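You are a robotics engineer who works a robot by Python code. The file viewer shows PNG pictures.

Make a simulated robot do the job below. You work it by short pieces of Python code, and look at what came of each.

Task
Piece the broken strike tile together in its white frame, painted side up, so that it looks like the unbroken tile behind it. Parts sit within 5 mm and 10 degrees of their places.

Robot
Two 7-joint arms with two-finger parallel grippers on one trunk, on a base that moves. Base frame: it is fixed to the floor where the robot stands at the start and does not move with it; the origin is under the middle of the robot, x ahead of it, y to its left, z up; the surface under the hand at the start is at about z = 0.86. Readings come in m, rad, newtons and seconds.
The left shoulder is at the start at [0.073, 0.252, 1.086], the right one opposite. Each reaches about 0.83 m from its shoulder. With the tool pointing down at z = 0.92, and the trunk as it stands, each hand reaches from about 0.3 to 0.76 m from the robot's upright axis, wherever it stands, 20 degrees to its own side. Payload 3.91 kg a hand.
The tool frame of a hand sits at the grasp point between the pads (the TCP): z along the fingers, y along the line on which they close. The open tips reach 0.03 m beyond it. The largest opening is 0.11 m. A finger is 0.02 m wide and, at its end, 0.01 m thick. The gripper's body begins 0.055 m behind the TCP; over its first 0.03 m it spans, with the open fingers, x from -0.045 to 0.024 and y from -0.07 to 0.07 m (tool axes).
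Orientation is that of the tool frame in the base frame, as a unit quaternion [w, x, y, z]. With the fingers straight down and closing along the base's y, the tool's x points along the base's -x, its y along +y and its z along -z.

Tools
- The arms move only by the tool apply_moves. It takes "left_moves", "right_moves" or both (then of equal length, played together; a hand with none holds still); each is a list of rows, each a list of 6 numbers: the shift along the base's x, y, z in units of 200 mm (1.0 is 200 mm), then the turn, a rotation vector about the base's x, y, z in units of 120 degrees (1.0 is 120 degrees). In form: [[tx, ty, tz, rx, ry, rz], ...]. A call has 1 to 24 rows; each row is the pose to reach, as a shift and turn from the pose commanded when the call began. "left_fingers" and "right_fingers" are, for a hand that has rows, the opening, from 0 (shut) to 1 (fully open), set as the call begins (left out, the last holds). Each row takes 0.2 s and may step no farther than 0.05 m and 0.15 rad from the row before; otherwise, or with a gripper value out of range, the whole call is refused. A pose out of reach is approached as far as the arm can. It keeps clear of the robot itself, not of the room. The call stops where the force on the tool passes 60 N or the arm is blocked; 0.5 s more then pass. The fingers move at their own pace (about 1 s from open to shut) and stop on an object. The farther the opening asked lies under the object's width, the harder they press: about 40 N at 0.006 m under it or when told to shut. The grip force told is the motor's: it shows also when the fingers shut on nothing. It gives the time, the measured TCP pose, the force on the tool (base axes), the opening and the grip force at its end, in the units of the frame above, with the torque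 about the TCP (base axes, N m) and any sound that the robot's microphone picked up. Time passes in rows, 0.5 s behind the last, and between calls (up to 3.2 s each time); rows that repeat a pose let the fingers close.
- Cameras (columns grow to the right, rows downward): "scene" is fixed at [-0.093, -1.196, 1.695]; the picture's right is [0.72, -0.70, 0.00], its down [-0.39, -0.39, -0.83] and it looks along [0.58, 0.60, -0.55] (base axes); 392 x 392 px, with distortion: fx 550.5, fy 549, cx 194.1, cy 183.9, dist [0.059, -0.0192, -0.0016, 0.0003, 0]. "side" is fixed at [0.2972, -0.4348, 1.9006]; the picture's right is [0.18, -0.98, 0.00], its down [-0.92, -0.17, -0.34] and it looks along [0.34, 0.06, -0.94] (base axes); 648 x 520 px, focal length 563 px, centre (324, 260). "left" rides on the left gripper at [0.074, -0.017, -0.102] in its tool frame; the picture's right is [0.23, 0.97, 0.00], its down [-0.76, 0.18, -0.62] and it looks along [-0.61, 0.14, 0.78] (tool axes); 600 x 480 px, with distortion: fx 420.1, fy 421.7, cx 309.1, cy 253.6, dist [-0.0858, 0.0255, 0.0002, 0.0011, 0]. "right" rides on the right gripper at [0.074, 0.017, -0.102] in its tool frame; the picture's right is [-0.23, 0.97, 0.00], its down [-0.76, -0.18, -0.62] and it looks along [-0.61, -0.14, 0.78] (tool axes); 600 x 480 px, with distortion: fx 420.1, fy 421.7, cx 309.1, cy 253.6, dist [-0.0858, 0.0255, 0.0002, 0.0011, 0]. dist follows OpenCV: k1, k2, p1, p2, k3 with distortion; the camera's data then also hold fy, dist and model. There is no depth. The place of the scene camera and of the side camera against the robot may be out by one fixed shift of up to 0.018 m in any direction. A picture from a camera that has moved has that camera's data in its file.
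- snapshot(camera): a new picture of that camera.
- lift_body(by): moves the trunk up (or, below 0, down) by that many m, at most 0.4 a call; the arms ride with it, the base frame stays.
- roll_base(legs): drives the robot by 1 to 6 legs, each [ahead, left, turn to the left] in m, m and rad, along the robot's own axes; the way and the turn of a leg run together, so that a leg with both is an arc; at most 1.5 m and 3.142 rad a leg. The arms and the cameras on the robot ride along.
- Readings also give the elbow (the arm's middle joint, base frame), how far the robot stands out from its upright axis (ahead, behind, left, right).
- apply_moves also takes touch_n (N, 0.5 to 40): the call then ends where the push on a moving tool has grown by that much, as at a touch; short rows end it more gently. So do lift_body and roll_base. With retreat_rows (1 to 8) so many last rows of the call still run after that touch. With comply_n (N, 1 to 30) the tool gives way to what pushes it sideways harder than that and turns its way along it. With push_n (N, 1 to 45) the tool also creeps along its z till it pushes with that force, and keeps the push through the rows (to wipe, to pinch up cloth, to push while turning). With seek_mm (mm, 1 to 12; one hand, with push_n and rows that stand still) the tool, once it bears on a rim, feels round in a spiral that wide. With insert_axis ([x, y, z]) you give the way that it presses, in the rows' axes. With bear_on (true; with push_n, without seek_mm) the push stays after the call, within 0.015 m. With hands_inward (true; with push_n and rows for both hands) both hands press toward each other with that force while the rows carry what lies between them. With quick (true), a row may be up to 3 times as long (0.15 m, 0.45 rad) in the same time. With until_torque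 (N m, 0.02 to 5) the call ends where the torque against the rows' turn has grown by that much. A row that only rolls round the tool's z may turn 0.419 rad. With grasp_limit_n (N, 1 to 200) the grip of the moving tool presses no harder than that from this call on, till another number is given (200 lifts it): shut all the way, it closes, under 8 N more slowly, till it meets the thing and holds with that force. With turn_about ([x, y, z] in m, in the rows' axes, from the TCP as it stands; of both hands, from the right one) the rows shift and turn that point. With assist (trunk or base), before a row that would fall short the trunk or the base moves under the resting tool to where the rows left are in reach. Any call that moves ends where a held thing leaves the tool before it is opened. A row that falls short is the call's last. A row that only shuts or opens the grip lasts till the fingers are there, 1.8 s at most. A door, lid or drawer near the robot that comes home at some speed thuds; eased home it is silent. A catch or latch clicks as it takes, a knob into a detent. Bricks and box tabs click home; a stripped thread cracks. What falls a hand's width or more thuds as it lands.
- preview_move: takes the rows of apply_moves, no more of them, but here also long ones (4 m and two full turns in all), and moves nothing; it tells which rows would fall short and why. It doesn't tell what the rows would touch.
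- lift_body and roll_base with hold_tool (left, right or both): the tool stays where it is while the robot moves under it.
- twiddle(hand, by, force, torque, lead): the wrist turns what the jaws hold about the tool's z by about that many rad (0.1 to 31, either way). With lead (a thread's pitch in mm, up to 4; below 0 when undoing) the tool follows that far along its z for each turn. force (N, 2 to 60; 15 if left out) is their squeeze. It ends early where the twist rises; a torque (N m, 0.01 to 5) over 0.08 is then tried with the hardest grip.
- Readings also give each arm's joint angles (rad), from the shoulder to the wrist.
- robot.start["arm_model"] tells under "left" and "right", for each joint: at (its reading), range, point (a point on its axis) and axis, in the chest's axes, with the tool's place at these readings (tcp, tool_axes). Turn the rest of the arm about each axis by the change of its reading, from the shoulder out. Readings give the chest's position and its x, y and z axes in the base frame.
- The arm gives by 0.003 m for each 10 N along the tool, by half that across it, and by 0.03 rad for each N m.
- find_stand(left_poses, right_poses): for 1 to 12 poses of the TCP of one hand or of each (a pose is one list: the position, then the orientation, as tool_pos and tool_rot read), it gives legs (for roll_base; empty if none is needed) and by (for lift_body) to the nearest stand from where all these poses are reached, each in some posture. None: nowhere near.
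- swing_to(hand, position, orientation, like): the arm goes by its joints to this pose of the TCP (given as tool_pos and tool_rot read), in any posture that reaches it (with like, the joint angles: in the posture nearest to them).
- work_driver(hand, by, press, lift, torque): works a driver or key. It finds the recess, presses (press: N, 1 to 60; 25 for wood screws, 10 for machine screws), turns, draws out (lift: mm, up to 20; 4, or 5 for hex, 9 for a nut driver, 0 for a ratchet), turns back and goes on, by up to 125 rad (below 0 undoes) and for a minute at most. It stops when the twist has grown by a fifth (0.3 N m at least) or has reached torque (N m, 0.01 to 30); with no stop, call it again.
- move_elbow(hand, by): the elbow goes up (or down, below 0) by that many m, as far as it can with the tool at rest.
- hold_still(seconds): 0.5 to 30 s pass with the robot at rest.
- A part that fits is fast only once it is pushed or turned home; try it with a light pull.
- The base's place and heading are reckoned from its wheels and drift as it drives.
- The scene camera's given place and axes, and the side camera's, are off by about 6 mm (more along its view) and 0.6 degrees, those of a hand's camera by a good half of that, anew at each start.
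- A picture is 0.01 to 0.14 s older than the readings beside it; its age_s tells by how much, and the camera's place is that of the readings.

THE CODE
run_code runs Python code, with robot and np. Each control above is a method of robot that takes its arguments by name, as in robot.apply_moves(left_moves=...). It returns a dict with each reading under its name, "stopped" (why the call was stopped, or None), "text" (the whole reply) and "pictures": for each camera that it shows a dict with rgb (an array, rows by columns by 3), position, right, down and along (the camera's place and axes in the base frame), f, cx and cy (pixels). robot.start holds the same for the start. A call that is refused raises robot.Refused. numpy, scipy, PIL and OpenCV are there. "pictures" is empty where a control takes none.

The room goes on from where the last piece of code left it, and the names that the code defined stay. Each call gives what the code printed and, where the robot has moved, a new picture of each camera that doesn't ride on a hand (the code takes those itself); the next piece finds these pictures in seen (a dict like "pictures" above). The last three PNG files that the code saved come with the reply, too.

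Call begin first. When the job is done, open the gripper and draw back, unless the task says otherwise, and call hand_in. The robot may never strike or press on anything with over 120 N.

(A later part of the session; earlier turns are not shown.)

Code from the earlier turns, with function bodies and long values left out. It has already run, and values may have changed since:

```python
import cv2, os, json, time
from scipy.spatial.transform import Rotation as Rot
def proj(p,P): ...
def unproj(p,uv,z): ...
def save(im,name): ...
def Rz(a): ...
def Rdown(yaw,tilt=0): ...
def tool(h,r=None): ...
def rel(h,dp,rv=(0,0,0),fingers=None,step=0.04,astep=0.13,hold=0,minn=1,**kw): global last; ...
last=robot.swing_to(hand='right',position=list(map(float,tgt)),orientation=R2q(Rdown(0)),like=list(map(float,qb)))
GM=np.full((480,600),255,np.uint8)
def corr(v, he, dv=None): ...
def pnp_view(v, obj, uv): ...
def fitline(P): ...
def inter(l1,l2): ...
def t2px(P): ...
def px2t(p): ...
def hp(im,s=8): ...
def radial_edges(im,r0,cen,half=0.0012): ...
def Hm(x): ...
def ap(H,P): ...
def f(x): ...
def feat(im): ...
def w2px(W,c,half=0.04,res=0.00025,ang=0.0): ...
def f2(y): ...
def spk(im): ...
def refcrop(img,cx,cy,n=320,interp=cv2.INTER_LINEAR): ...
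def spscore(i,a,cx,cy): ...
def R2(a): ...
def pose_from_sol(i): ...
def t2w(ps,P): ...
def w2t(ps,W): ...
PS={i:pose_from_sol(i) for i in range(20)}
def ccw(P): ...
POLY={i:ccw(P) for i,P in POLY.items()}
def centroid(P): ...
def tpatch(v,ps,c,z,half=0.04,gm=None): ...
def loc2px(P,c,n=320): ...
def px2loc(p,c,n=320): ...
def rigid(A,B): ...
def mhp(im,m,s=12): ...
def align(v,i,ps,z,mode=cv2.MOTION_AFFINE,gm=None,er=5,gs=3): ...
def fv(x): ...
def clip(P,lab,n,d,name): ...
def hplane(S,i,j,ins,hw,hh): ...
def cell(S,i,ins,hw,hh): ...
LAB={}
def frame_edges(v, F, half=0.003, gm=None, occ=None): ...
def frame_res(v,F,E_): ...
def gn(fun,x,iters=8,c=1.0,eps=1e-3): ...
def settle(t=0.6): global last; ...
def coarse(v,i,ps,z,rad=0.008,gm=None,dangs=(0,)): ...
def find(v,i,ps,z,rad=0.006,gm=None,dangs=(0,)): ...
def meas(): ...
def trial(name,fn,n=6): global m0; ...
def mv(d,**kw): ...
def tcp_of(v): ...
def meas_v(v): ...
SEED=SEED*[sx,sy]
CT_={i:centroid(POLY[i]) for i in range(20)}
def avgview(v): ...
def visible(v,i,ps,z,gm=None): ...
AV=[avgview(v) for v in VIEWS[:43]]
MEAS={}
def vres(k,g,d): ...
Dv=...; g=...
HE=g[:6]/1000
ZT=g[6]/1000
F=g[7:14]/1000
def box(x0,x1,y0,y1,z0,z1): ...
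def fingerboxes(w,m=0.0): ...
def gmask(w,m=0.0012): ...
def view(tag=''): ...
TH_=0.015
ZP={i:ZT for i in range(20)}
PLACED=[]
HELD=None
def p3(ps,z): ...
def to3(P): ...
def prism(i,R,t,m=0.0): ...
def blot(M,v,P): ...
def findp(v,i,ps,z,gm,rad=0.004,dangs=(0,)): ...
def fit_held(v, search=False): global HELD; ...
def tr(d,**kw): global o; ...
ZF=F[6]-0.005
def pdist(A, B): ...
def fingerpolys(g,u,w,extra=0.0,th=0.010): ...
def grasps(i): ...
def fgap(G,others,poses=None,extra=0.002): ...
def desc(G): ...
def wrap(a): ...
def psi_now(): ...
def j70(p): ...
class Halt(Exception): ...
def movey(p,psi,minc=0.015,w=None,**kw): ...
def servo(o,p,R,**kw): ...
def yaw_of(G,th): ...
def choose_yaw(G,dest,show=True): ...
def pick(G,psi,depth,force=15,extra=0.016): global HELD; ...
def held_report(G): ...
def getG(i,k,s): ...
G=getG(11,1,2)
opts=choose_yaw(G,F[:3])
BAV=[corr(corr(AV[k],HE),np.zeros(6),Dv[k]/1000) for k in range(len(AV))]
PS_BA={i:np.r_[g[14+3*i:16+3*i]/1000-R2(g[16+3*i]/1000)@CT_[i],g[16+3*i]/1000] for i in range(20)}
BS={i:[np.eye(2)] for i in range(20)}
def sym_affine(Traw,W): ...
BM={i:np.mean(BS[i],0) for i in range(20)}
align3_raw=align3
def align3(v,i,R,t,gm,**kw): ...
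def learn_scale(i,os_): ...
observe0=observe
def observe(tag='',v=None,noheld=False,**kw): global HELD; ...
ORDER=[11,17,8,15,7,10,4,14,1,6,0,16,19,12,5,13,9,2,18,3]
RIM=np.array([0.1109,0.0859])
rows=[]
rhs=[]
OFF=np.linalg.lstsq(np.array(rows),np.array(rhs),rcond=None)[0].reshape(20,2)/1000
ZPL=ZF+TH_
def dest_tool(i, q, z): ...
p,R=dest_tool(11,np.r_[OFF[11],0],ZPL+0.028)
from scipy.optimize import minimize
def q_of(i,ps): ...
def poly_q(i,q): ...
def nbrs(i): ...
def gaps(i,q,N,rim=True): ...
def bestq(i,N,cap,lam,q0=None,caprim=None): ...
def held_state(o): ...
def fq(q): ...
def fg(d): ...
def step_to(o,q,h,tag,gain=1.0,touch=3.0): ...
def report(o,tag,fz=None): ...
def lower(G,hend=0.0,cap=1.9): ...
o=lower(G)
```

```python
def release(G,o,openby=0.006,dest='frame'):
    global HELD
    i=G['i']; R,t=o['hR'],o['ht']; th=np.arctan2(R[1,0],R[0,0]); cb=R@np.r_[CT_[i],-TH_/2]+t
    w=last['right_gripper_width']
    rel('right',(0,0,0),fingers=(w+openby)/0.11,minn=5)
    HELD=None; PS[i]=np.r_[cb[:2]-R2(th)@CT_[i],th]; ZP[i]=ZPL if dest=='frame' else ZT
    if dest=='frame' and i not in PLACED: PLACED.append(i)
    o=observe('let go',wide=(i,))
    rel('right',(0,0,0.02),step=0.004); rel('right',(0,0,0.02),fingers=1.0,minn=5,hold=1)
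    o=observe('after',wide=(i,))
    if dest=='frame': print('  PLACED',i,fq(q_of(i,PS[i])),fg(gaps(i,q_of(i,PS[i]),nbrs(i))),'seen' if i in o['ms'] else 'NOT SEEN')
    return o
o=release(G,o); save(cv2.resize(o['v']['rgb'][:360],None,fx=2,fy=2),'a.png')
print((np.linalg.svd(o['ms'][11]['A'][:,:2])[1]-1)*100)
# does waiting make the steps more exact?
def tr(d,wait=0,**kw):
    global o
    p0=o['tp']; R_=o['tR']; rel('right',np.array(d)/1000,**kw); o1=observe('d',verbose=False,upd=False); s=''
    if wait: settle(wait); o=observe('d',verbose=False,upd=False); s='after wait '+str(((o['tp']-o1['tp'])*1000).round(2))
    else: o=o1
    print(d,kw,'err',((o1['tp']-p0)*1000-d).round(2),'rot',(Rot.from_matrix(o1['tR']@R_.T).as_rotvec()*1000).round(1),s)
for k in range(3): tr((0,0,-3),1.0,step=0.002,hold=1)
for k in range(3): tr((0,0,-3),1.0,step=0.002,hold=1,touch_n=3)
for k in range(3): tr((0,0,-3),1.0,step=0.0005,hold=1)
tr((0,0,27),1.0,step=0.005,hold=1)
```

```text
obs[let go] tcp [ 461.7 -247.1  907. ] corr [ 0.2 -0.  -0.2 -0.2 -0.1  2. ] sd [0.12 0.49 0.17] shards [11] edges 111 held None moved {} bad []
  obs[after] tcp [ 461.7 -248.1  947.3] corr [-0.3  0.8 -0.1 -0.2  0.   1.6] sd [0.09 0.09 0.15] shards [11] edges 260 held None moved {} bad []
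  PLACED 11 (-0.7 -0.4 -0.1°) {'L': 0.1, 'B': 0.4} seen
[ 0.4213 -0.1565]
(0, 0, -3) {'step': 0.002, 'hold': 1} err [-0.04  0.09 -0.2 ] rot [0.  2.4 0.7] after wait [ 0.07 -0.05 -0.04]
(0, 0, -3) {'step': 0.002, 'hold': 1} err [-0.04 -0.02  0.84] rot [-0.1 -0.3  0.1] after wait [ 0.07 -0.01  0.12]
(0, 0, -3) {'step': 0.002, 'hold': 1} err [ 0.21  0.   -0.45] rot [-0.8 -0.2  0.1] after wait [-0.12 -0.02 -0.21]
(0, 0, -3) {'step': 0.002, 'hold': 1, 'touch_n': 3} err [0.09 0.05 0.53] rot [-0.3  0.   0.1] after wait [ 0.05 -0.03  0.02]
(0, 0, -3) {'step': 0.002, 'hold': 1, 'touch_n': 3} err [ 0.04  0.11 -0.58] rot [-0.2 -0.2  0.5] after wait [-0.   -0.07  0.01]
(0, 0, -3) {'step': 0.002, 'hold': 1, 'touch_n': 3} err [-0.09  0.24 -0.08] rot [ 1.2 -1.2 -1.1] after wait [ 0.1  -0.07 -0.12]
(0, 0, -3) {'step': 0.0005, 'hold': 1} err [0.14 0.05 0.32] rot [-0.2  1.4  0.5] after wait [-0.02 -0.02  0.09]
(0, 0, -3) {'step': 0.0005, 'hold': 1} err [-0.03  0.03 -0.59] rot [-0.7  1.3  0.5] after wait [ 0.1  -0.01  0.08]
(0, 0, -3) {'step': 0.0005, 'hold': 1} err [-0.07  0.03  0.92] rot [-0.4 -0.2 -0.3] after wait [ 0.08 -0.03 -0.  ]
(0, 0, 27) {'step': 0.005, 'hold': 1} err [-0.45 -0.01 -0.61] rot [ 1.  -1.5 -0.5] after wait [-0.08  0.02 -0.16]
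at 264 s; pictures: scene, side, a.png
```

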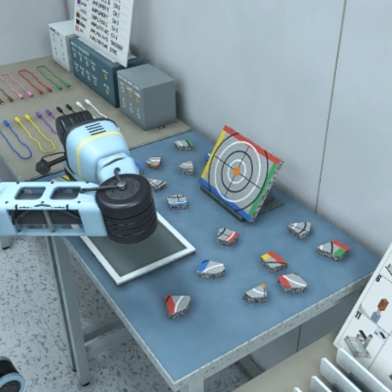

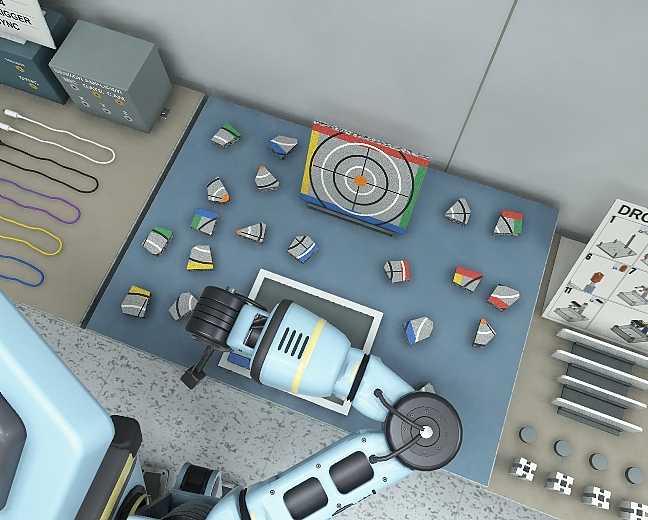

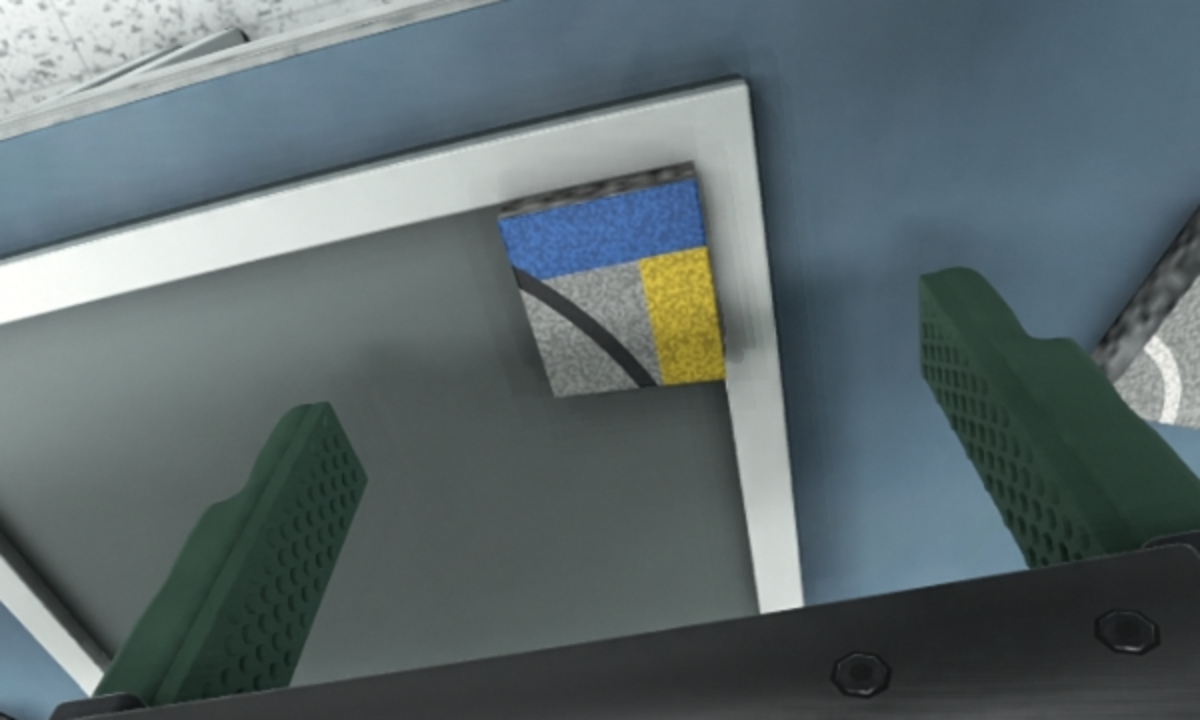

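```python
def step_to(o,q,h,tag,gain=1.0,touch=3.0,db=0.0003,dbr=0.005):
    i=HELD[0]; p,R=dest_tool(i,q,ZPL+h); rv=Rot.from_matrix(R@o['tR'].T).as_rotvec()
    if np.linalg.norm(rv)<dbr: rv=rv*0
    cb=o['hR']@np.r_[CT_[i],-TH_/2]+o['ht']; want=np.r_[t2w(F[:3],CT_[i]+q[:2]),ZPL+h-TH_/2]
    dp=want-(o['tp']+Rot.from_rotvec(rv).as_matrix()@(cb-o['tp']))
    dp[:2]*=gain
    if np.linalg.norm(dp[:2])<db: dp[:2]=0
    rel('right',dp,rv,hold=1,step=0.002 if np.linalg.norm(dp)<0.008 else 0.004,**({'touch_n':touch} if touch else {})); st=last['stopped']; fz=last['right_ft_force']
    o=observe(tag,verbose=False); return report(o,tag,fz),st
def lower(G,hend=0.0,cap=1.9,fit=True):
    i=G['i']; o=report(observe('over',verbose=False),'over'); N=nbrs(i)
    qin=bestq(i,N,cap,0.03); gin=gaps(i,qin,N); print('  entry',fq(qin),fg(gin))
    hob=TH_ if N else 0.005
    o,st=step_to(o,qin,hob+0.008,'down',touch=None,dbr=0.002)
    hs=[hob+0.005,hob+0.0035]+[hob+0.002]*8
    for n,h in enumerate(hs):
        qin=bestq(i,o['N'],cap,0.03); need=min(1.2,min(gaps(i,qin,o['N']).values())-0.35)
        if n>=2 and min(o['g'].values())>=need and o['tilt']<0.7: break
        o,st=step_to(o,qin,h,'aim',gain=1.0 if n<2 else 0.8)
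        if st: raise Halt('touch while aiming')
    else: raise Halt('could not aim')
    hlow=max(hend,0.002)
    while o['h']>hlow+0.0007:
        h=max(hlow,o['h']-0.004); qin=bestq(i,o['N'],cap,0.03); ok=min(o['g'].values())>min(0.7,need)
        o,st=step_to(o,qin,h,'in',gain=0 if ok else 0.7,dbr=0.02 if ok else 0.008)
        if st: raise Halt('touch while entering')
    for n in range(4 if fit else 0):
        qf=bestq(i,o['N'],0.6,0.05,caprim=0.35); e=(o['q']-qf)*[1000,1000,25]
        if np.abs(e).max()<0.35 and min(o['g'].values())>0.05: break
        o,st=step_to(o,qf,max(hend,0.0015),'fit',gain=0.85)
        if st: print('  touched while fitting'); break
    if hend==0:
        rel('right',(0,0,-o['h']-0.0015),step=0.0007,touch_n=2.0); fz=last['right_ft_force']; o=report(observe('set',verbose=False),'set',fz)
    return o
def pick(G,psi,depth,force=15,extra=0.016):
    global HELD
    i=G['i']; fo=(G['w']+extra)/0.11; os_=[]
    def tgt(dz):
        y=psi+wrap(2*(yaw_of(G,PS[i][2])-psi))/2
        return np.r_[t2w(PS[i],G['g']),ZP[i]+0.03+dz],Rdown(y)
    if tool('right')[0][2]<0.945: rel('right',(0,0,0.95-tool('right')[0][2]))
    movey(np.r_[t2w(PS[i],G['g']),0.95],psi,fingers=fo)
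    o=observe('hov',wide=(i,)); os_.append(o)
    if i not in o['ms']: raise Halt('shard not seen')
    others={j:t2w(PS[j],POLY[j]) for j in range(20) if j!=i}
    fp=[t2w(PS[i],f_) for f_ in fingerpolys(G['g'],G['u'],G['w']+extra)]
    gp=min(pdist(f_,Q) for f_ in fp for Q in others.values()); print('  finger room at the pick %.1f'%(gp*1000))
    if gp<0.002: raise Halt('no finger room')
    servo(o,*tgt(0.008),step=0.008); o=observe('pre',wide=(i,),verbose=False); os_.append(o)
    servo(o,*tgt(-depth+0.003),touch_n=5,step=0.003)
    if last['stopped']: raise Halt('touched on the way down')
    for it in range(5):
        o=observe('at',wide=(i,),verbose=False); os_.append(o); p,R=tgt(-depth); e=(p-o['tp'])*1000; er=np.linalg.norm(Rot.from_matrix(R@o['tR'].T).as_rotvec())
        if np.abs(e[:2]).max()<0.7 and abs(e[2])<0.55 and er<0.007: break
        if it<4: servo(o,p,R if er>0.004 else o['tR'])
    print('  grasp error',e.round(1),round(er,4)); learn_scale(i,os_)
    rel('right',(0,0,0),fingers=0.0,minn=9,grasp_limit_n=force)
    print('  width %.1f (planned %.1f) force %.1f'%(last['right_gripper_width']*1000,G['w']*1000,last['right_gripper_force']),last['right_ft_force'])
    R,t=p3(PS[i],ZP[i]); HELD=(i,o['tR'].T@R,o['tR'].T@(t-o['tp']))
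    o=observe('shut',wide=('h',),verbose=False); held_report(G)
    rel('right',(0,0,0.05),step=0.006,hold=1)
    o=observe('up',wide=('h',)); held_report(G)
    if o['hc'] is None or o['hc']<0.85 or HELD[1][2,2]>-np.cos(np.deg2rad(2.0)): raise Halt('check the hold')
    return o
def carry(G,psi):
    i=G['i']; p,R=dest_tool(i,np.r_[OFF[i],0],ZPL+0.034)
    y=np.arctan2(-R[0,1],R[1,1]); movey(p,psi+wrap(y-psi))
def shot(o,name='a.png'): save(cv2.resize(o['v']['rgb'][:360],None,fx=1.5,fy=1.5),name)
def doit(G,depth=0.006,which=0,hend=0.0):
    print('== shard',G['i'],desc(G),'finger gap %.1f'%(fgap(G,PLACED)*1000)); opts=choose_yaw(G,F[:3])
    o=pick(G,opts[which][1],depth); carry(G,opts[which][2]); o=lower(G,hend)
    if abs(o['h']-hend)>0.0012 or o['tilt']>1.5: raise Halt('not seated')
    o=release(G,o); shot(o); return o
t0=time.time(); G=getG(17,0,-1); o=doit(G); print(time.time()-t0)
```

```text
== shard 17 edge 0(B) w 54.4 s -1 xc -6.6 corner 0 slant 0 marg 4.4 cost 2.4 finger gap 8.9
  yaw options [[2.98, -2.73, -1.76, 0.08, 2.95, 2.98], [0.19, 0.41, 1.38, 0.11, -0.19, -0.16]] reach 0.0 0.0
  obs[hov] tcp [ 563.2 -558.6  949.4] corr [-0.4  0.4 -0.5  0.3 -0.  -0.2] sd [0.11 0.11 0.13] shards [17, 18] edges 114 held None moved {} bad []
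  finger room at the pick 57.9
  grasp error [-0.7 -0.   0.2] 0.0043
  scale % [-0.49 -0.01 -0.01 -0.09] 10
  width 53.7 (planned 54.4) force 11.9 [-0.7, 0.6, -0.7]
  in hand: grasp point [0.2 0.1] depth 6.2 twist 0.4 deg tilt [0.2 0.1] deg w 53.7
  obs[up] tcp [ 562.5 -558.9  948.5] corr [ 0.4 -0.6  0.2 -0.2 -0.2 -0.2] sd [0.11 0.12 0.14] shards [18] edges 147 held 0.966 moved {} bad []
  in hand: grasp point [0.2 0.1] depth 6.2 twist 0.4 deg tilt [0.2 0.1] deg w 53.7
  over: q (-1.8 -0.8 0.1°) h 34.0 tilt 0.4 gaps {11: -0.0, 'B': 0.1} F None sd [0.08 0.14 0.12] sh [11] e 169 cc 0.958
  entry (0.0 1.0 -0.0°) {11: 1.9, 'B': 1.9}
  down: q (0.1 1.0 -0.1°) h 23.0 tilt 0.3 gaps {11: 2.2, 'B': 1.9} F [0.3, 0.2, 0.1] sd [0.08 0.13 0.12] sh [11] e 165 cc 0.963
  aim: q (-0.0 1.3 0.5°) h 20.0 tilt 0.4 gaps {11: 2.0, 'B': 2.0} F [-1.3, 0.2, -0.4] sd [0.08 0.13 0.12] sh [11] e 159 cc 0.964
  aim: q (-0.4 0.7 -0.1°) h 18.5 tilt 0.3 gaps {11: 1.8, 'B': 1.6} F [-0.3, -0.7, -0.8] sd [0.08 0.13 0.12] sh [11] e 159 cc 0.965
  in: q (-0.6 0.8 -0.1°) h 14.4 tilt 0.2 gaps {11: 1.6, 'B': 1.7} F [-0.4, -0.5, -0.2] sd [0.07 0.13 0.11] sh [11] e 114 cc 0.966
  in: q (-0.7 0.9 -0.1°) h 10.1 tilt 0.3 gaps {11: 1.5, 'B': 1.8} F [-0.6, 0.6, -1.3] sd [0.07 0.13 0.11] sh [11] e 109 cc 0.966
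  in: q (-0.6 1.0 -0.1°) h 5.6 tilt 0.3 gaps {11: 1.6, 'B': 1.9} F [-0.4, -0.5, -1.0] sd [0.07 0.13 0.11] sh [11] e 106 cc 0.965
  in: q (-0.6 1.0 -0.1°) h 2.4 tilt 0.2 gaps {11: 1.6, 'B': 1.8} F [0.6, 0.4, -1.0] sd [0.07 0.17 0.11] sh [11] e 83 cc 0.966
  fit: q (0.0 -0.2 -0.1°) h 2.0 tilt 0.3 gaps {11: 2.2, 'B': 0.7} F [-0.2, -0.9, -1.0] sd [0.07 0.17 0.11] sh [11] e 83 cc 0.967
  fit: q (-0.3 -0.7 -0.1°) h 1.6 tilt 0.4 gaps {11: 1.8, 'B': 0.2} F [1.1, 0.4, -0.4] sd [0.07 0.17 0.11] sh [11] e 81 cc 0.968
STOPPED: stopped in row 3 (right hand): the force on the tool changed by as much as was asked; the commanded pose now lies on the row's line, as far along as the tool got
  set: q (-0.3 -0.6 -0.1°) h 0.7 tilt 0.2 gaps {11: 1.9, 'B': 0.2} F [-0.4, -0.5, 0.3] sd [0.07 0.17 0.11] sh [11] e 80 cc 0.967
  obs[let go] tcp [ 456.8 -288.5  907.3] corr [-0.2  0.5 -0.8 -0.7 -0.8 -0.4] sd [0.07 0.17 0.11] shards [11, 17] edges 84 held None moved {} bad []
  obs[after] tcp [ 457.8 -287.   947.3] corr [-1.  -0.3  0.  -0.7 -0.5  0.5] sd [0.08 0.13 0.11] shards [11, 17] edges 216 held None moved {} bad []
  PLACED 17 (-0.7 -0.5 -0.1°) {11: 1.5, 'B': 0.3} seen
87.10434317588806
at 293 s; pictures: scene, side, a.png
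```

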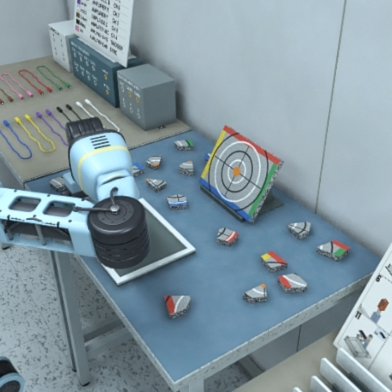

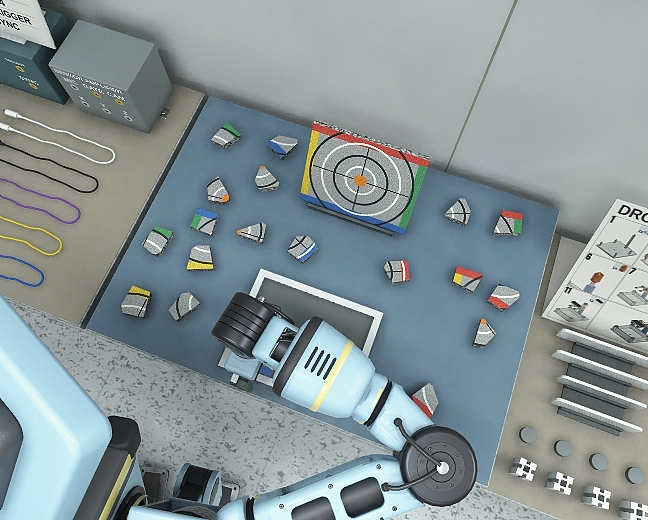

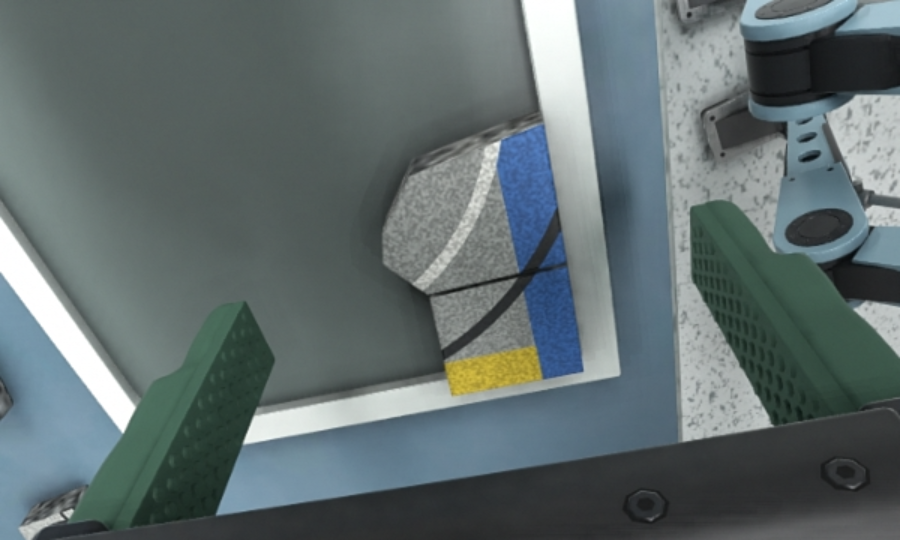

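```python
G=getG(8,0,10); o=doit(G)
```

```text
== shard 8 edge 0(5) w 52.3 s 10 xc 0.0 corner 1 slant 8 marg 0.0 cost 5.9 finger gap 17.1
  yaw options [[3.09, 4.67, -0.04, 0.19, -3.09, 1.23], [1.91, 1.53, 3.1, 0.19, 0.05, -1.91]] reach 0.0 0.0
  obs[hov] tcp [520.7 -40.6 952.6] corr [ 0.2  0.8 -0.3  0.2  0.2  0.1] sd [0.17 0.16 0.19] shards [6, 7, 8] edges 0 held None moved {} bad []
  finger room at the pick 52.1
  grasp error [-0.8  0.4  0.1] 0.0041
  scale % [ 0.19  0.04  0.04 -0.08] 8
  width 51.4 (planned 52.3) force 12.0 [-0.1, 0.2, 1.1]
  in hand: grasp point [-0.6  0.1] depth 6.2 twist 0.4 deg tilt [0.  0.2] deg w 51.4
  obs[up] tcp [520.5 -37.6 948.2] corr [-0.2  0.3  0.4  0.  -0.1  0.1] sd [0.25 0.22 0.29] shards [6] edges 0 held 0.982 moved {} bad []
  in hand: grasp point [-0.6  0.1] depth 6.2 twist 0.4 deg tilt [0.  0.2] deg w 51.4
  over: q (-0.7 -1.0 0.4°) h 32.8 tilt 0.5 gaps {11: 0.4, 17: 0.7, 'L': 0.0} F None sd [0.18 0.09 0.19] sh [9, 11] e 74 cc 0.977
  entry (0.9 1.6 0.0°) {11: 3.4, 17: 1.8, 'L': 1.8}
  down: q (0.7 1.5 -0.1°) h 23.5 tilt 0.2 gaps {11: 3.3, 17: 1.9, 'L': 1.5} F [0.3, -0.2, -1.0] sd [0.17 0.09 0.18] sh [9, 11] e 66 cc 0.977
  aim: q (0.8 2.0 -0.1°) h 20.3 tilt 0.2 gaps {11: 3.8, 17: 2.2, 'L': 1.7} F [-0.3, -0.1, -1.5] sd [0.17 0.09 0.18] sh [9, 11] e 64 cc 0.977
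  aim: q (0.5 1.6 -0.1°) h 17.6 tilt 0.2 gaps {11: 3.3, 17: 2.0, 'L': 1.4} F [0.2, 0.1, -0.4] sd [0.17 0.09 0.18] sh [9, 11] e 63 cc 0.978
  in: q (0.7 1.8 -0.1°) h 14.5 tilt 0.2 gaps {11: 3.5, 17: 2.1, 'L': 1.5} F [0.3, -0.3, -0.5] sd [0.17 0.09 0.18] sh [9, 11] e 62 cc 0.978
  in: q (1.0 2.2 -0.2°) h 10.4 tilt 0.2 gaps {11: 4.0, 17: 2.2, 'L': 1.9} F [0.0, 0.3, -1.0] sd [0.17 0.09 0.18] sh [9, 11] e 50 cc 0.979
  in: q (0.7 2.1 -0.1°) h 5.5 tilt 0.2 gaps {11: 3.8, 17: 2.3, 'L': 1.6} F [-0.3, -1.3, -1.0] sd [0.17 0.09 0.17] sh [9, 11] e 59 cc 0.979
  in: q (0.8 2.3 -0.1°) h 2.7 tilt 0.1 gaps {11: 4.1, 17: 2.4, 'L': 1.7} F [0.1, 0.2, -0.3] sd [0.17 0.09 0.17] sh [9, 11] e 58 cc 0.979
  fit: q (-1.1 -0.7 -0.1°) h 0.9 tilt 0.1 gaps {11: 0.9, 17: 1.2, 'L': -0.2} F [1.0, -0.1, -1.2] sd [0.24 0.11 0.24] sh [11] e 57 cc 0.979
  fit: q (-0.2 -1.2 -0.2°) h 1.8 tilt 0.2 gaps {11: 0.5, 17: 0.3, 'L': 0.6} F [-0.5, -0.1, -0.6] sd [0.24 0.11 0.24] sh [11] e 58 cc 0.979
  fit: q (-0.5 -0.1 -0.1°) h 2.2 tilt 0.2 gaps {11: 1.6, 17: 1.3, 'L': 0.3} F [-0.2, -0.2, -1.6] sd [0.17 0.09 0.17] sh [9, 11] e 57 cc 0.979
  fit: q (-0.4 -0.5 -0.1°) h 1.5 tilt 0.2 gaps {11: 1.1, 17: 0.9, 'L': 0.5} F [-0.2, -0.6, -0.9] sd [0.23 0.11 0.23] sh [11] e 57 cc 0.979
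STOPPED: stopped in row 4 (right hand): the force on the tool changed by as much as was asked; the commanded pose now lies on the row's line, as far along as the tool got
  set: q (-0.6 -1.0 -0.1°) h -0.7 tilt 0.2 gaps {11: 0.6, 17: 0.7, 'L': 0.2} F [-0.4, 0.8, -0.4] sd [0.23 0.11 0.23] sh [11] e 57 cc 0.979
  obs[let go] tcp [ 514.7 -261.9  906.6] corr [ 0.7  0.3 -0.7 -0.2 -0.   1.7] sd [0.19 0.08 0.14] shards [8, 11] edges 60 held None moved {8: [0.6, -0.3, -0.1]} bad []
  obs[after] tcp [ 514.1 -262.1  947.6] corr [-0.8  0.6 -0.5  0.3  0.6  1.2] sd [0.13 0.07 0.14] shards [8, 9, 11, 17] edges 142 held None moved {} bad []
  PLACED 8 (-0.3 -0.6 -0.2°) {11: 1.4, 17: 1.1, 'L': 0.5} seen
at 324 s; pictures: scene, side, a.png
```

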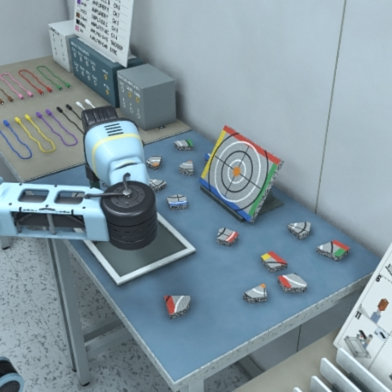

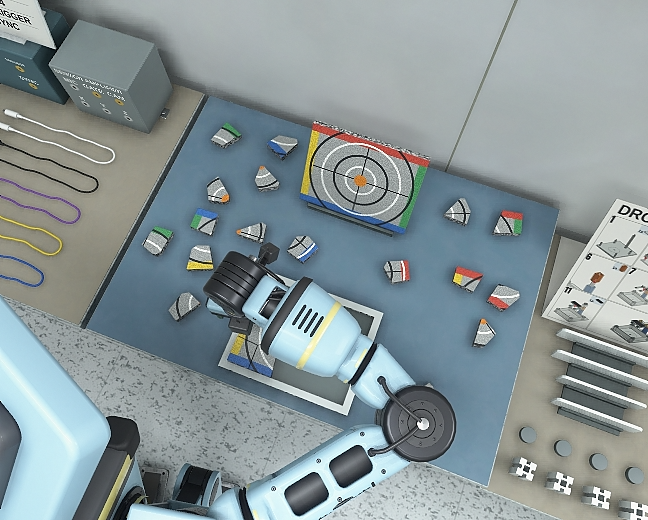

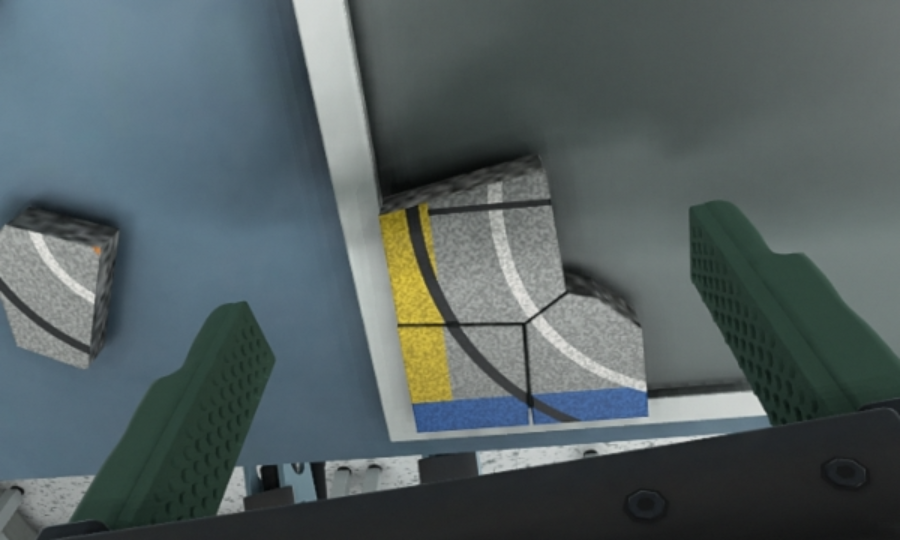

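```python
def survey_ba(os_,fitF=False,fitZ=True,apply=True):
    global ZPL,ZF,F
    ids=sorted(set(i for o in os_ for i in o['ms'])); ng=5+3*len(ids); g=np.zeros(ng); D=np.array([o['y'] for o in os_],float)
    def res(o,g,d):
        w=corr(o['v0'],np.zeros(6),d/1000); r=[d[:3]/0.5,d[3:5]/0.8,d[5:]/1.2]; Fx=F.copy(); Fx[[0,1,2,6]]+=g[1:5]/1000
        for i,a in o['ms'].items():
            n=ids.index(i); e=g[5+3*n:8+3*n]/1000; W=(a['T']-CT_[i])@R2(PS[i][2]+e[2]).T+t2w(PS[i],CT_[i])+e[:2]
            r.append(((proj(w,np.c_[W,np.full(4,ZP[i]+(g[0]/1000 if i in PLACED else 0))])-a['uv'])/0.15).ravel())
        if len(o['E']): r.append(frame_res(w,Fx,o['E'])/0.15/np.sqrt(max(1,len(o['E'])/20)))
        return np.concatenate(r)
    pri=np.r_[3 if fitZ else 1e-3,np.array([3,3,10,0.5]) if fitF else np.full(4,1e-3),np.concatenate([[3,3,100] if i in PLACED else [0.4,0.4,5] for i in ids])]
    for it in range(5):
        N=ng+D.size; H=np.zeros((N,N)); b=np.zeros(N); H[:ng,:ng]=np.diag(1/pri**2); b[:ng]=g/pri**2; tot=[]
        for k,o in enumerate(os_):
            idx=list(range(5))+[5+3*ids.index(i)+j for i in o['ms'] for j in range(3)]
            r=res(o,g,D[k]); J=np.stack([(res(o,g+1e-3*np.eye(ng)[j],D[k])-r)/1e-3 for j in idx]+[(res(o,g,D[k]+1e-3*e)-r)/1e-3 for e in np.eye(6)],1)
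            w=1/np.sqrt(1+(r/2)**2); ii=np.array(idx+list(range(ng+6*k,ng+6*k+6))); H[np.ix_(ii,ii)]+=J.T@(J*w[:,None]); b[ii]+=J.T@(w*r); tot.append(r)
        dx=-np.linalg.solve(H,b); g+=dx[:ng]; D+=dx[ng:].reshape(-1,6)
    print('  survey: dZ,dF',g[:5].round(2),'sd',np.sqrt(np.diag(np.linalg.inv(H)))[:5].round(2),'med res',np.median(np.abs(np.concatenate(tot))).round(2))
    if apply:
        ZPL+=g[0]/1000; ZF=ZPL-TH_; F[[0,1,2,6]]+=g[1:5]/1000
        for n,i in enumerate(ids):
            e=g[5+3*n:8+3*n]/1000; th=PS[i][2]+e[2]; PS[i]=np.r_[t2w(PS[i],CT_[i])+e[:2]-R2(th)@CT_[i],th]
        for i in PLACED: ZP[i]=ZPL
    return D
def status():
    for i in PLACED: q=q_of(i,PS[i]); print('  ',i,fq(q),fg(gaps(i,q,nbrs(i))))
def survey(spots,z=0.965,**kw):
    os_=[]
    for (tx,ty),psi in spots:
        movey(np.r_[t2w(F[:3],[tx,ty]),z],psi,fingers=1.0); os_.append(observe('sv',upd=False,verbose=False))
    survey_ba(os_,**kw); status(); return os_
os_=survey([((-0.07,-0.04),3.0),((-0.06,-0.04),1.4),((-0.07,-0.05),-0.2),((-0.07,-0.04),-1.3),((-0.07,0.03),-1.3)])
print(ZPL,F[6],ZT)
```

```text
survey: dZ,dF [ 0.59 -0.   -0.   -0.   -0.  ] sd [0.06 0.   0.   0.   0.  ] med res 0.17
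   11 (-0.6 -0.6 -0.1°) {17: 1.4, 8: 1.3, 'L': 0.2, 'B': 0.3}
   17 (-0.3 -0.6 -0.1°) {11: 1.4, 8: 1.0, 'B': 0.3}
   8 (-0.0 -0.4 -0.1°) {11: 1.3, 17: 1.0, 'L': 0.8}
0.8834166564392502 0.8728256135382587 0.8742804575924985
at 334 s; pictures: scene, side
```

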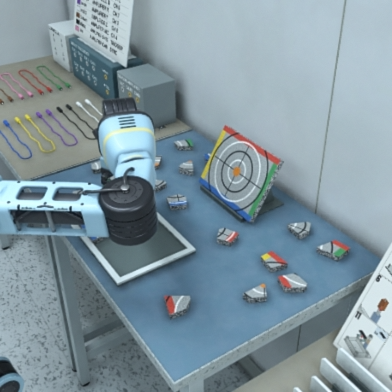

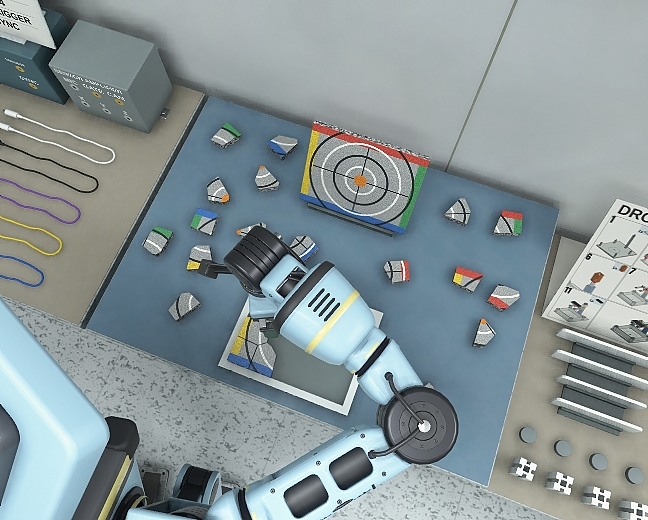

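```python
G=getG(15,3,5); o=doit(G)
```

```text
== shard 15 edge 3(16) w 50.0 s 5 xc 10.6 corner 0 slant 0 marg 4.4 cost 4.5 finger gap 45.5
  yaw options [[1.42, -0.41, -0.44, 0.07, 0.12, 1.42], [3.02, 2.73, 2.7, 0.07, -3.02, -1.72]] reach 0.0001 0.0
  obs[hov] tcp [ 680.5 -635.9  951. ] corr [-0.2 -0.8  0.6 -0.4  0.5  0.1] sd [0.13 0.17 0.2 ] shards [15, 16, 18] edges 0 held None moved {} bad []
  finger room at the pick 13.1
  grasp error [-0.1 -0.2  0.3] 0.0031
  scale % [ 0.03 -0.05 -0.05  0.  ] 8
  width 49.5 (planned 50.0) force 11.7 [-0.1, -0.3, -0.7]
  in hand: grasp point [-0.   0.3] depth 6.2 twist -0.2 deg tilt [-0.1  0.2] deg w 49.5
  obs[up] tcp [ 681.4 -635.6  947.8] corr [-0.6 -0.2 -0.1 -0.   0.3  0.2] sd [0.13 0.18 0.23] shards [16, 18] edges 0 held 0.974 moved {} bad []
  in hand: grasp point [-0.   0.3] depth 6.2 twist -0.2 deg tilt [-0.1  0.2] deg w 49.5
  over: q (-1.8 -0.6 0.3°) h 34.1 tilt 0.4 gaps {'L': -1.0, 'T': 1.3} F None sd [0.12 0.07 0.13] sh [5] e 138 cc 0.983
  entry (1.0 -1.0 -0.0°) {'L': 1.9, 'T': 1.9}
  down: q (1.6 -2.4 -0.2°) h 13.4 tilt 0.2 gaps {'L': 2.4, 'T': 3.2} F [-0.2, 0.0, -0.8] sd [0.12 0.06 0.12] sh [5] e 112 cc 0.982
  aim: q (1.0 -0.9 -0.2°) h 10.1 tilt 0.1 gaps {'L': 1.8, 'T': 1.7} F [-0.4, 0.4, -0.6] sd [0.16 0.07 0.22] sh [5] e 105 cc 0.982
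  aim: q (0.9 -0.7 -0.2°) h 8.3 tilt 0.1 gaps {'L': 1.8, 'T': 1.6} F [0.1, 0.2, -0.7] sd [0.16 0.07 0.22] sh [5] e 100 cc 0.982
  in: q (1.0 -0.7 -0.2°) h 4.4 tilt 0.1 gaps {'L': 1.8, 'T': 1.5} F [0.7, 0.0, 0.0] sd [0.16 0.07 0.22] sh [5] e 93 cc 0.982
  in: q (0.9 -0.4 -0.2°) h 2.3 tilt 0.1 gaps {'L': 1.8, 'T': 1.2} F [0.3, -0.4, -1.0] sd [0.25 0.09 0.4 ] sh [] e 90 cc 0.982
  fit: q (-0.3 0.4 -0.2°) h 1.0 tilt 0.0 gaps {'L': 0.5, 'T': 0.5} F [0.2, 0.0, -0.8] sd [0.25 0.09 0.39] sh [] e 90 cc 0.982
  set: q (-0.4 0.7 -0.2°) h -0.7 tilt 0.1 gaps {'L': 0.4, 'T': 0.1} F [-0.5, 0.6, 1.6] sd [0.25 0.09 0.38] sh [] e 110 cc 0.982
  obs[let go] tcp [ 593.9 -275.8  906.1] corr [-0.5 -0.8 -0.1 -0.   0.  -0.2] sd [0.12 0.07 0.17] shards [15] edges 108 held None moved {15: [-0.5, 0.2, -0.0]} bad []
  obs[after] tcp [ 594.4 -275.6  946.9] corr [-0.5 -0.5 -0.4  0.3 -0.2  1.1] sd [0.11 0.07 0.14] shards [10, 15] edges 131 held None moved {} bad []
  PLACED 15 (-0.5 0.4 -0.3°) {'L': 0.3, 'T': 0.4} seen
at 362 s; pictures: scene, side, a.png
```

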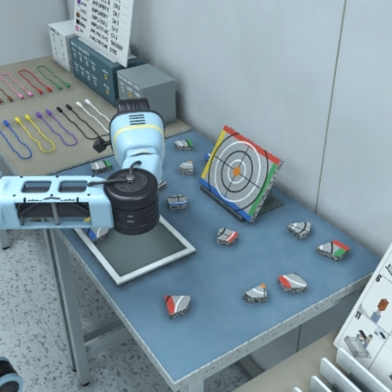

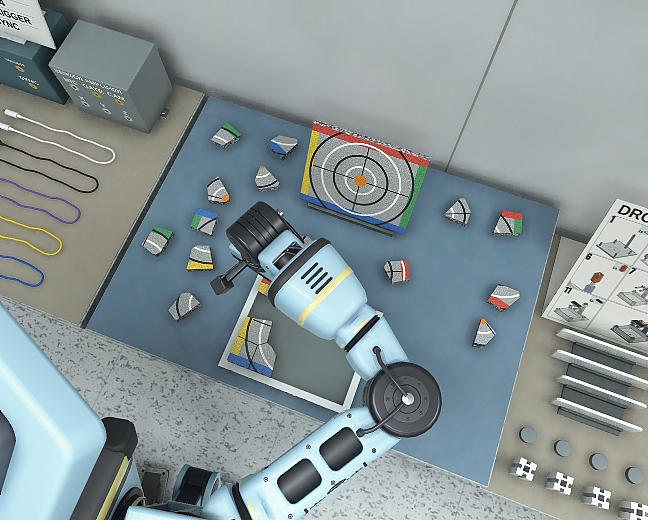

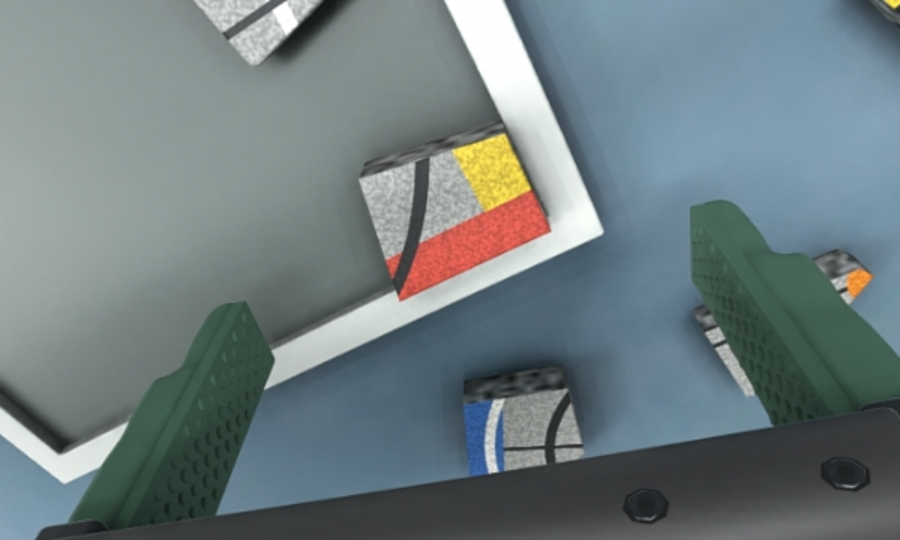

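```python
G=getG(7,0,-2); o=doit(G)
```

```text
== shard 7 edge 0(L) w 48.7 s -2 xc -7.9 corner 0 slant 0 marg 4.1 cost 3.1 finger gap 8.7
  yaw options [[2.52, -1.36, 2.95, 0.12, 2.52, -1.86], [1.28, 1.78, -0.19, 0.13, -0.62, 1.28]] reach 0.0 0.0
  obs[hov] tcp [ 626.5 -123.4  948.6] corr [-0.6  0.2 -0.1 -0.1  0.3  0.5] sd [0.11 0.11 0.11] shards [3, 4, 6, 7, 9] edges 0 held None moved {} bad []
  finger room at the pick 7.6
  grasp error [0.2 0.4 0.1] 0.0029
  scale % [-0.08 -0.02 -0.02 -0.24] 7
  width 48.2 (planned 48.7) force 12.2 [0.0, -0.9, -0.1]
  in hand: grasp point [-0.1  0.1] depth 5.8 twist 0.4 deg tilt [-0.  0.] deg w 48.2
  obs[up] tcp [ 627.5 -123.6  948.1] corr [-0.8 -0.3  0.2  0.  -0.4  0.2] sd [0.11 0.11 0.12] shards [3, 4, 6, 9] edges 0 held 0.981 moved {} bad []
  in hand: grasp point [-0.1  0.1] depth 5.9 twist 0.4 deg tilt [-0.  0.] deg w 48.2
  over: q (0.1 -1.1 0.2°) h 33.8 tilt 0.1 gaps {8: 0.5, 15: 2.3, 'L': 0.9} F None sd [0.13 0.08 0.13] sh [8] e 142 cc 0.972
  entry (0.8 -0.2 -0.1°) {8: 1.4, 15: 1.4, 'L': 1.6}
  down: q (0.5 0.3 -0.3°) h 22.8 tilt 0.1 gaps {8: 1.8, 15: 1.0, 'L': 1.3} F [-0.7, 0.2, -0.5] sd [0.12 0.07 0.12] sh [8, 15] e 134 cc 0.969
  aim: q (1.4 -0.6 -0.3°) h 20.7 tilt 0.1 gaps {8: 0.9, 15: 1.7, 'L': 2.2} F [0.2, -0.9, -0.6] sd [0.12 0.07 0.12] sh [8, 15] e 134 cc 0.97
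  aim: q (0.5 0.1 -0.3°) h 17.9 tilt 0.1 gaps {8: 1.8, 15: 1.0, 'L': 1.3} F [0.9, -0.3, -0.8] sd [0.12 0.07 0.12] sh [8, 15] e 133 cc 0.97
  in: q (1.0 -0.3 -0.3°) h 13.7 tilt 0.1 gaps {8: 1.3, 15: 1.2, 'L': 1.8} F [-0.2, -0.3, -0.2] sd [0.12 0.07 0.11] sh [8, 15] e 131 cc 0.971
  in: q (1.1 -0.2 -0.3°) h 11.2 tilt 0.1 gaps {8: 1.4, 15: 1.2, 'L': 1.9} F [-0.1, -0.1, -0.9] sd [0.12 0.06 0.11] sh [8, 15] e 67 cc 0.97
  in: q (1.2 -0.0 -0.3°) h 6.3 tilt 0.4 gaps {8: 1.6, 15: 0.9, 'L': 1.9} F [-0.7, 0.2, -1.0] sd [0.11 0.06 0.11] sh [8, 15] e 66 cc 0.971
  in: q (-0.0 -0.2 -0.4°) h 2.7 tilt 0.1 gaps {8: 1.6, 15: 1.3, 'L': 0.7} F [-0.7, 0.6, -0.4] sd [0.11 0.06 0.1 ] sh [8, 15] e 64 cc 0.971
  fit: q (-0.1 -0.3 0.0°) h 1.3 tilt 0.2 gaps {8: 1.5, 15: 1.5, 'L': 0.7} F [-1.3, -0.1, -0.6] sd [0.11 0.06 0.1 ] sh [8, 15] e 63 cc 0.972
  fit: q (0.2 0.3 0.3°) h 1.4 tilt 0.2 gaps {8: 1.8, 15: 0.8, 'L': 1.0} F [0.2, 0.0, -0.1] sd [0.11 0.06 0.1 ] sh [8, 15] e 63 cc 0.971
  fit: q (-0.4 1.3 -0.3°) h 1.5 tilt 0.3 gaps {8: 3.1, 15: 0.1, 'L': 0.4} F [0.0, -0.2, -1.0] sd [0.11 0.06 0.1 ] sh [8, 15] e 64 cc 0.971
  fit: q (-0.5 -0.0 0.1°) h 1.0 tilt 0.1 gaps {8: 1.8, 15: 1.3, 'L': 0.3} F [0.3, 0.1, -1.1] sd [0.11 0.06 0.1 ] sh [8, 15] e 62 cc 0.972
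STOPPED: stopped in row 4 (right hand): the force on the tool changed by as much as was asked; the commanded pose now lies on the row's line, as far along as the tool got
  set: q (-0.6 -0.5 0.1°) h 0.2 tilt 0.2 gaps {8: 1.3, 15: 1.9, 'L': 0.3} F [0.5, -0.5, 0.3] sd [0.11 0.06 0.1 ] sh [8, 15] e 63 cc 0.972
  obs[let go] tcp [ 549.3 -268.7  907.7] corr [-0.1 -0.   0.1 -0.1  0.3  0.2] sd [0.1  0.06 0.09] shards [7, 8, 15] edges 62 held None moved {} bad []
  obs[after] tcp [ 549.1 -268.3  946.9] corr [-0.4  0.6 -0.   0.   0.1  1.6] sd [0.11 0.07 0.11] shards [7, 8, 15] edges 150 held None moved {} bad []
  PLACED 7 (-0.6 -0.4 0.1°) {8: 1.4, 15: 1.7, 'L': 0.3} seen
at 395 s; pictures: scene, side, a.png
```

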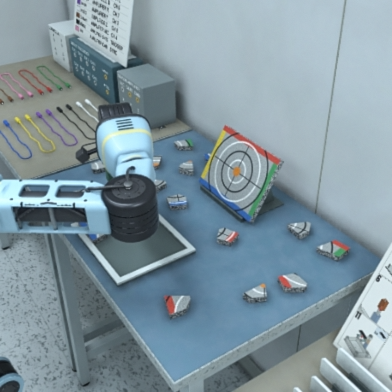

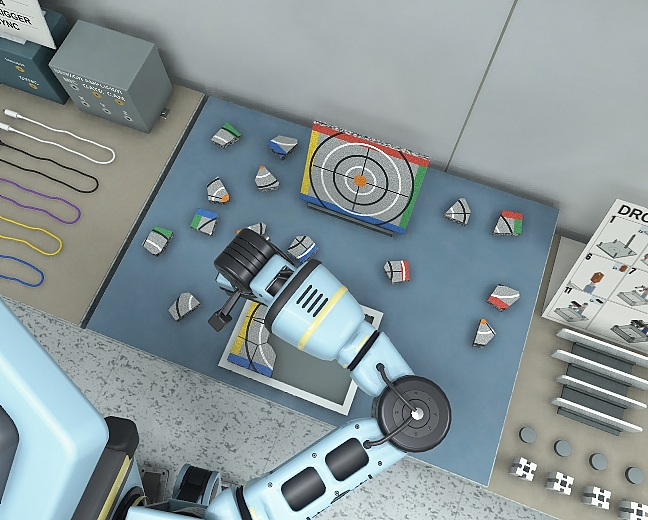

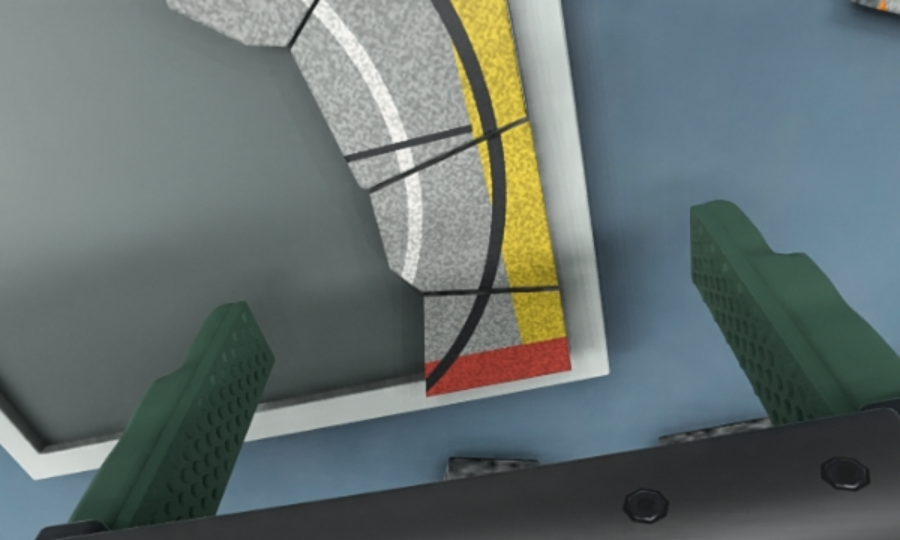

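```python
G=getG(10,0,3); o=doit(G)
```

```text
== shard 10 edge 0(B) w 46.9 s 3 xc 8.4 corner 0 slant 0 marg 4.6 cost 3.4 finger gap 14.4
  yaw options [[2.83, -0.61, -1.76, 0.03, 1.29, 2.83], [1.85, 2.53, 1.38, 0.03, -1.85, -0.31]] reach 0.0 0.0
  obs[hov] tcp [ 686.3 -315.6  950.5] corr [ 0.2 -0.   0.1  0.2  0.1  0.6] sd [0.22 0.49 0.25] shards [10] edges 74 held None moved {10: [0.5, 0.9, 0.1]} bad []
  finger room at the pick 39.4
  grasp error [-0.   0.5 -0.4] 0.0009
  scale % [-0.27 -0.01 -0.01 -0.12] 9
  width 46.2 (planned 46.9) force 12.0 [-0.4, -1.4, -0.2]
  in hand: grasp point [-0.4  0.2] depth 5.9 twist -0.3 deg tilt [ 0.2 -0.1] deg w 46.2
  obs[up] tcp [ 684.1 -316.6  948. ] corr [ 0.  -0.   0.9 -0.4  0.4 -0.7] sd [0.32 0.49 0.42] shards [] edges 77 held 0.987 moved {} bad []
  in hand: grasp point [-0.4  0.2] depth 5.9 twist -0.3 deg tilt [ 0.1 -0.1] deg w 46.2
  over: q (-0.5 0.0 -0.3°) h 34.7 tilt 0.1 gaps {17: 0.9, 'B': 0.8} F None sd [0.07 0.17 0.12] sh [8, 11] e 132 cc 0.992
  entry (0.3 1.0 -0.0°) {17: 1.9, 'B': 1.9}
  down: q (0.3 0.9 0.3°) h 24.5 tilt 0.2 gaps {17: 1.8, 'B': 1.7} F [0.5, 0.0, -0.1] sd [0.07 0.18 0.12] sh [17] e 117 cc 0.992
  aim: q (0.8 1.7 -0.2°) h 19.7 tilt 0.4 gaps {17: 2.5, 'B': 2.5} F [-0.2, 0.0, -0.6] sd [0.07 0.18 0.12] sh [17] e 111 cc 0.992
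  aim: q (-0.0 0.6 0.2°) h 18.3 tilt 0.2 gaps {17: 1.5, 'B': 1.4} F [-0.4, 0.0, -0.4] sd [0.07 0.18 0.12] sh [17] e 103 cc 0.992
  in: q (0.1 0.8 0.3°) h 15.3 tilt 0.1 gaps {17: 1.6, 'B': 1.6} F [0.7, 0.1, -1.7] sd [0.07 0.18 0.12] sh [17] e 101 cc 0.993
  in: q (0.2 0.7 0.3°) h 10.4 tilt 0.2 gaps {17: 1.7, 'B': 1.5} F [0.1, 0.5, -1.1] sd [0.07 0.18 0.12] sh [17] e 97 cc 0.993
  in: q (0.3 0.9 0.2°) h 6.2 tilt 0.1 gaps {17: 1.9, 'B': 1.7} F [0.4, 0.7, -1.4] sd [0.07 0.18 0.12] sh [17] e 91 cc 0.992
  in: q (0.4 0.8 0.2°) h 2.5 tilt 0.2 gaps {17: 2.0, 'B': 1.6} F [-1.2, -0.1, -0.2] sd [0.07 0.17 0.12] sh [17] e 86 cc 0.992
  fit: q (0.3 -0.6 0.2°) h 2.1 tilt 0.1 gaps {17: 1.7, 'B': 0.2} F [-0.3, -0.3, -0.8] sd [0.07 0.18 0.12] sh [17] e 83 cc 0.992
  fit: q (0.1 -0.6 0.2°) h 0.7 tilt 0.2 gaps {17: 1.5, 'B': 0.3} F [0.7, 0.5, -0.9] sd [0.06 0.17 0.12] sh [17] e 84 cc 0.992
STOPPED: stopped in row 4 (right hand): the force on the tool changed by as much as was asked; the commanded pose now lies on the row's line, as far along as the tool got
  set: q (-0.5 -0.6 0.1°) h 0.6 tilt 0.1 gaps {17: 0.8, 'B': 0.3} F [-0.2, -0.7, -1.6] sd [0.06 0.17 0.12] sh [17] e 81 cc 0.992
  obs[let go] tcp [ 443.4 -335.5  908.2] corr [ 0.3 -0.4  0.3 -0.3  0.6  0. ] sd [0.06 0.17 0.11] shards [10, 17] edges 80 held None moved {} bad []
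  obs[after] tcp [ 444.2 -335.8  948. ] corr [-0.  -0.  -0.4  0.   0.4  0.9] sd [0.07 0.14 0.1 ] shards [8, 10, 11, 17] edges 150 held None moved {} bad []
  PLACED 10 (-0.6 -0.7 -0.0°) {17: 0.8, 'B': 0.2} seen
at 425 s; pictures: scene, side, a.png
```

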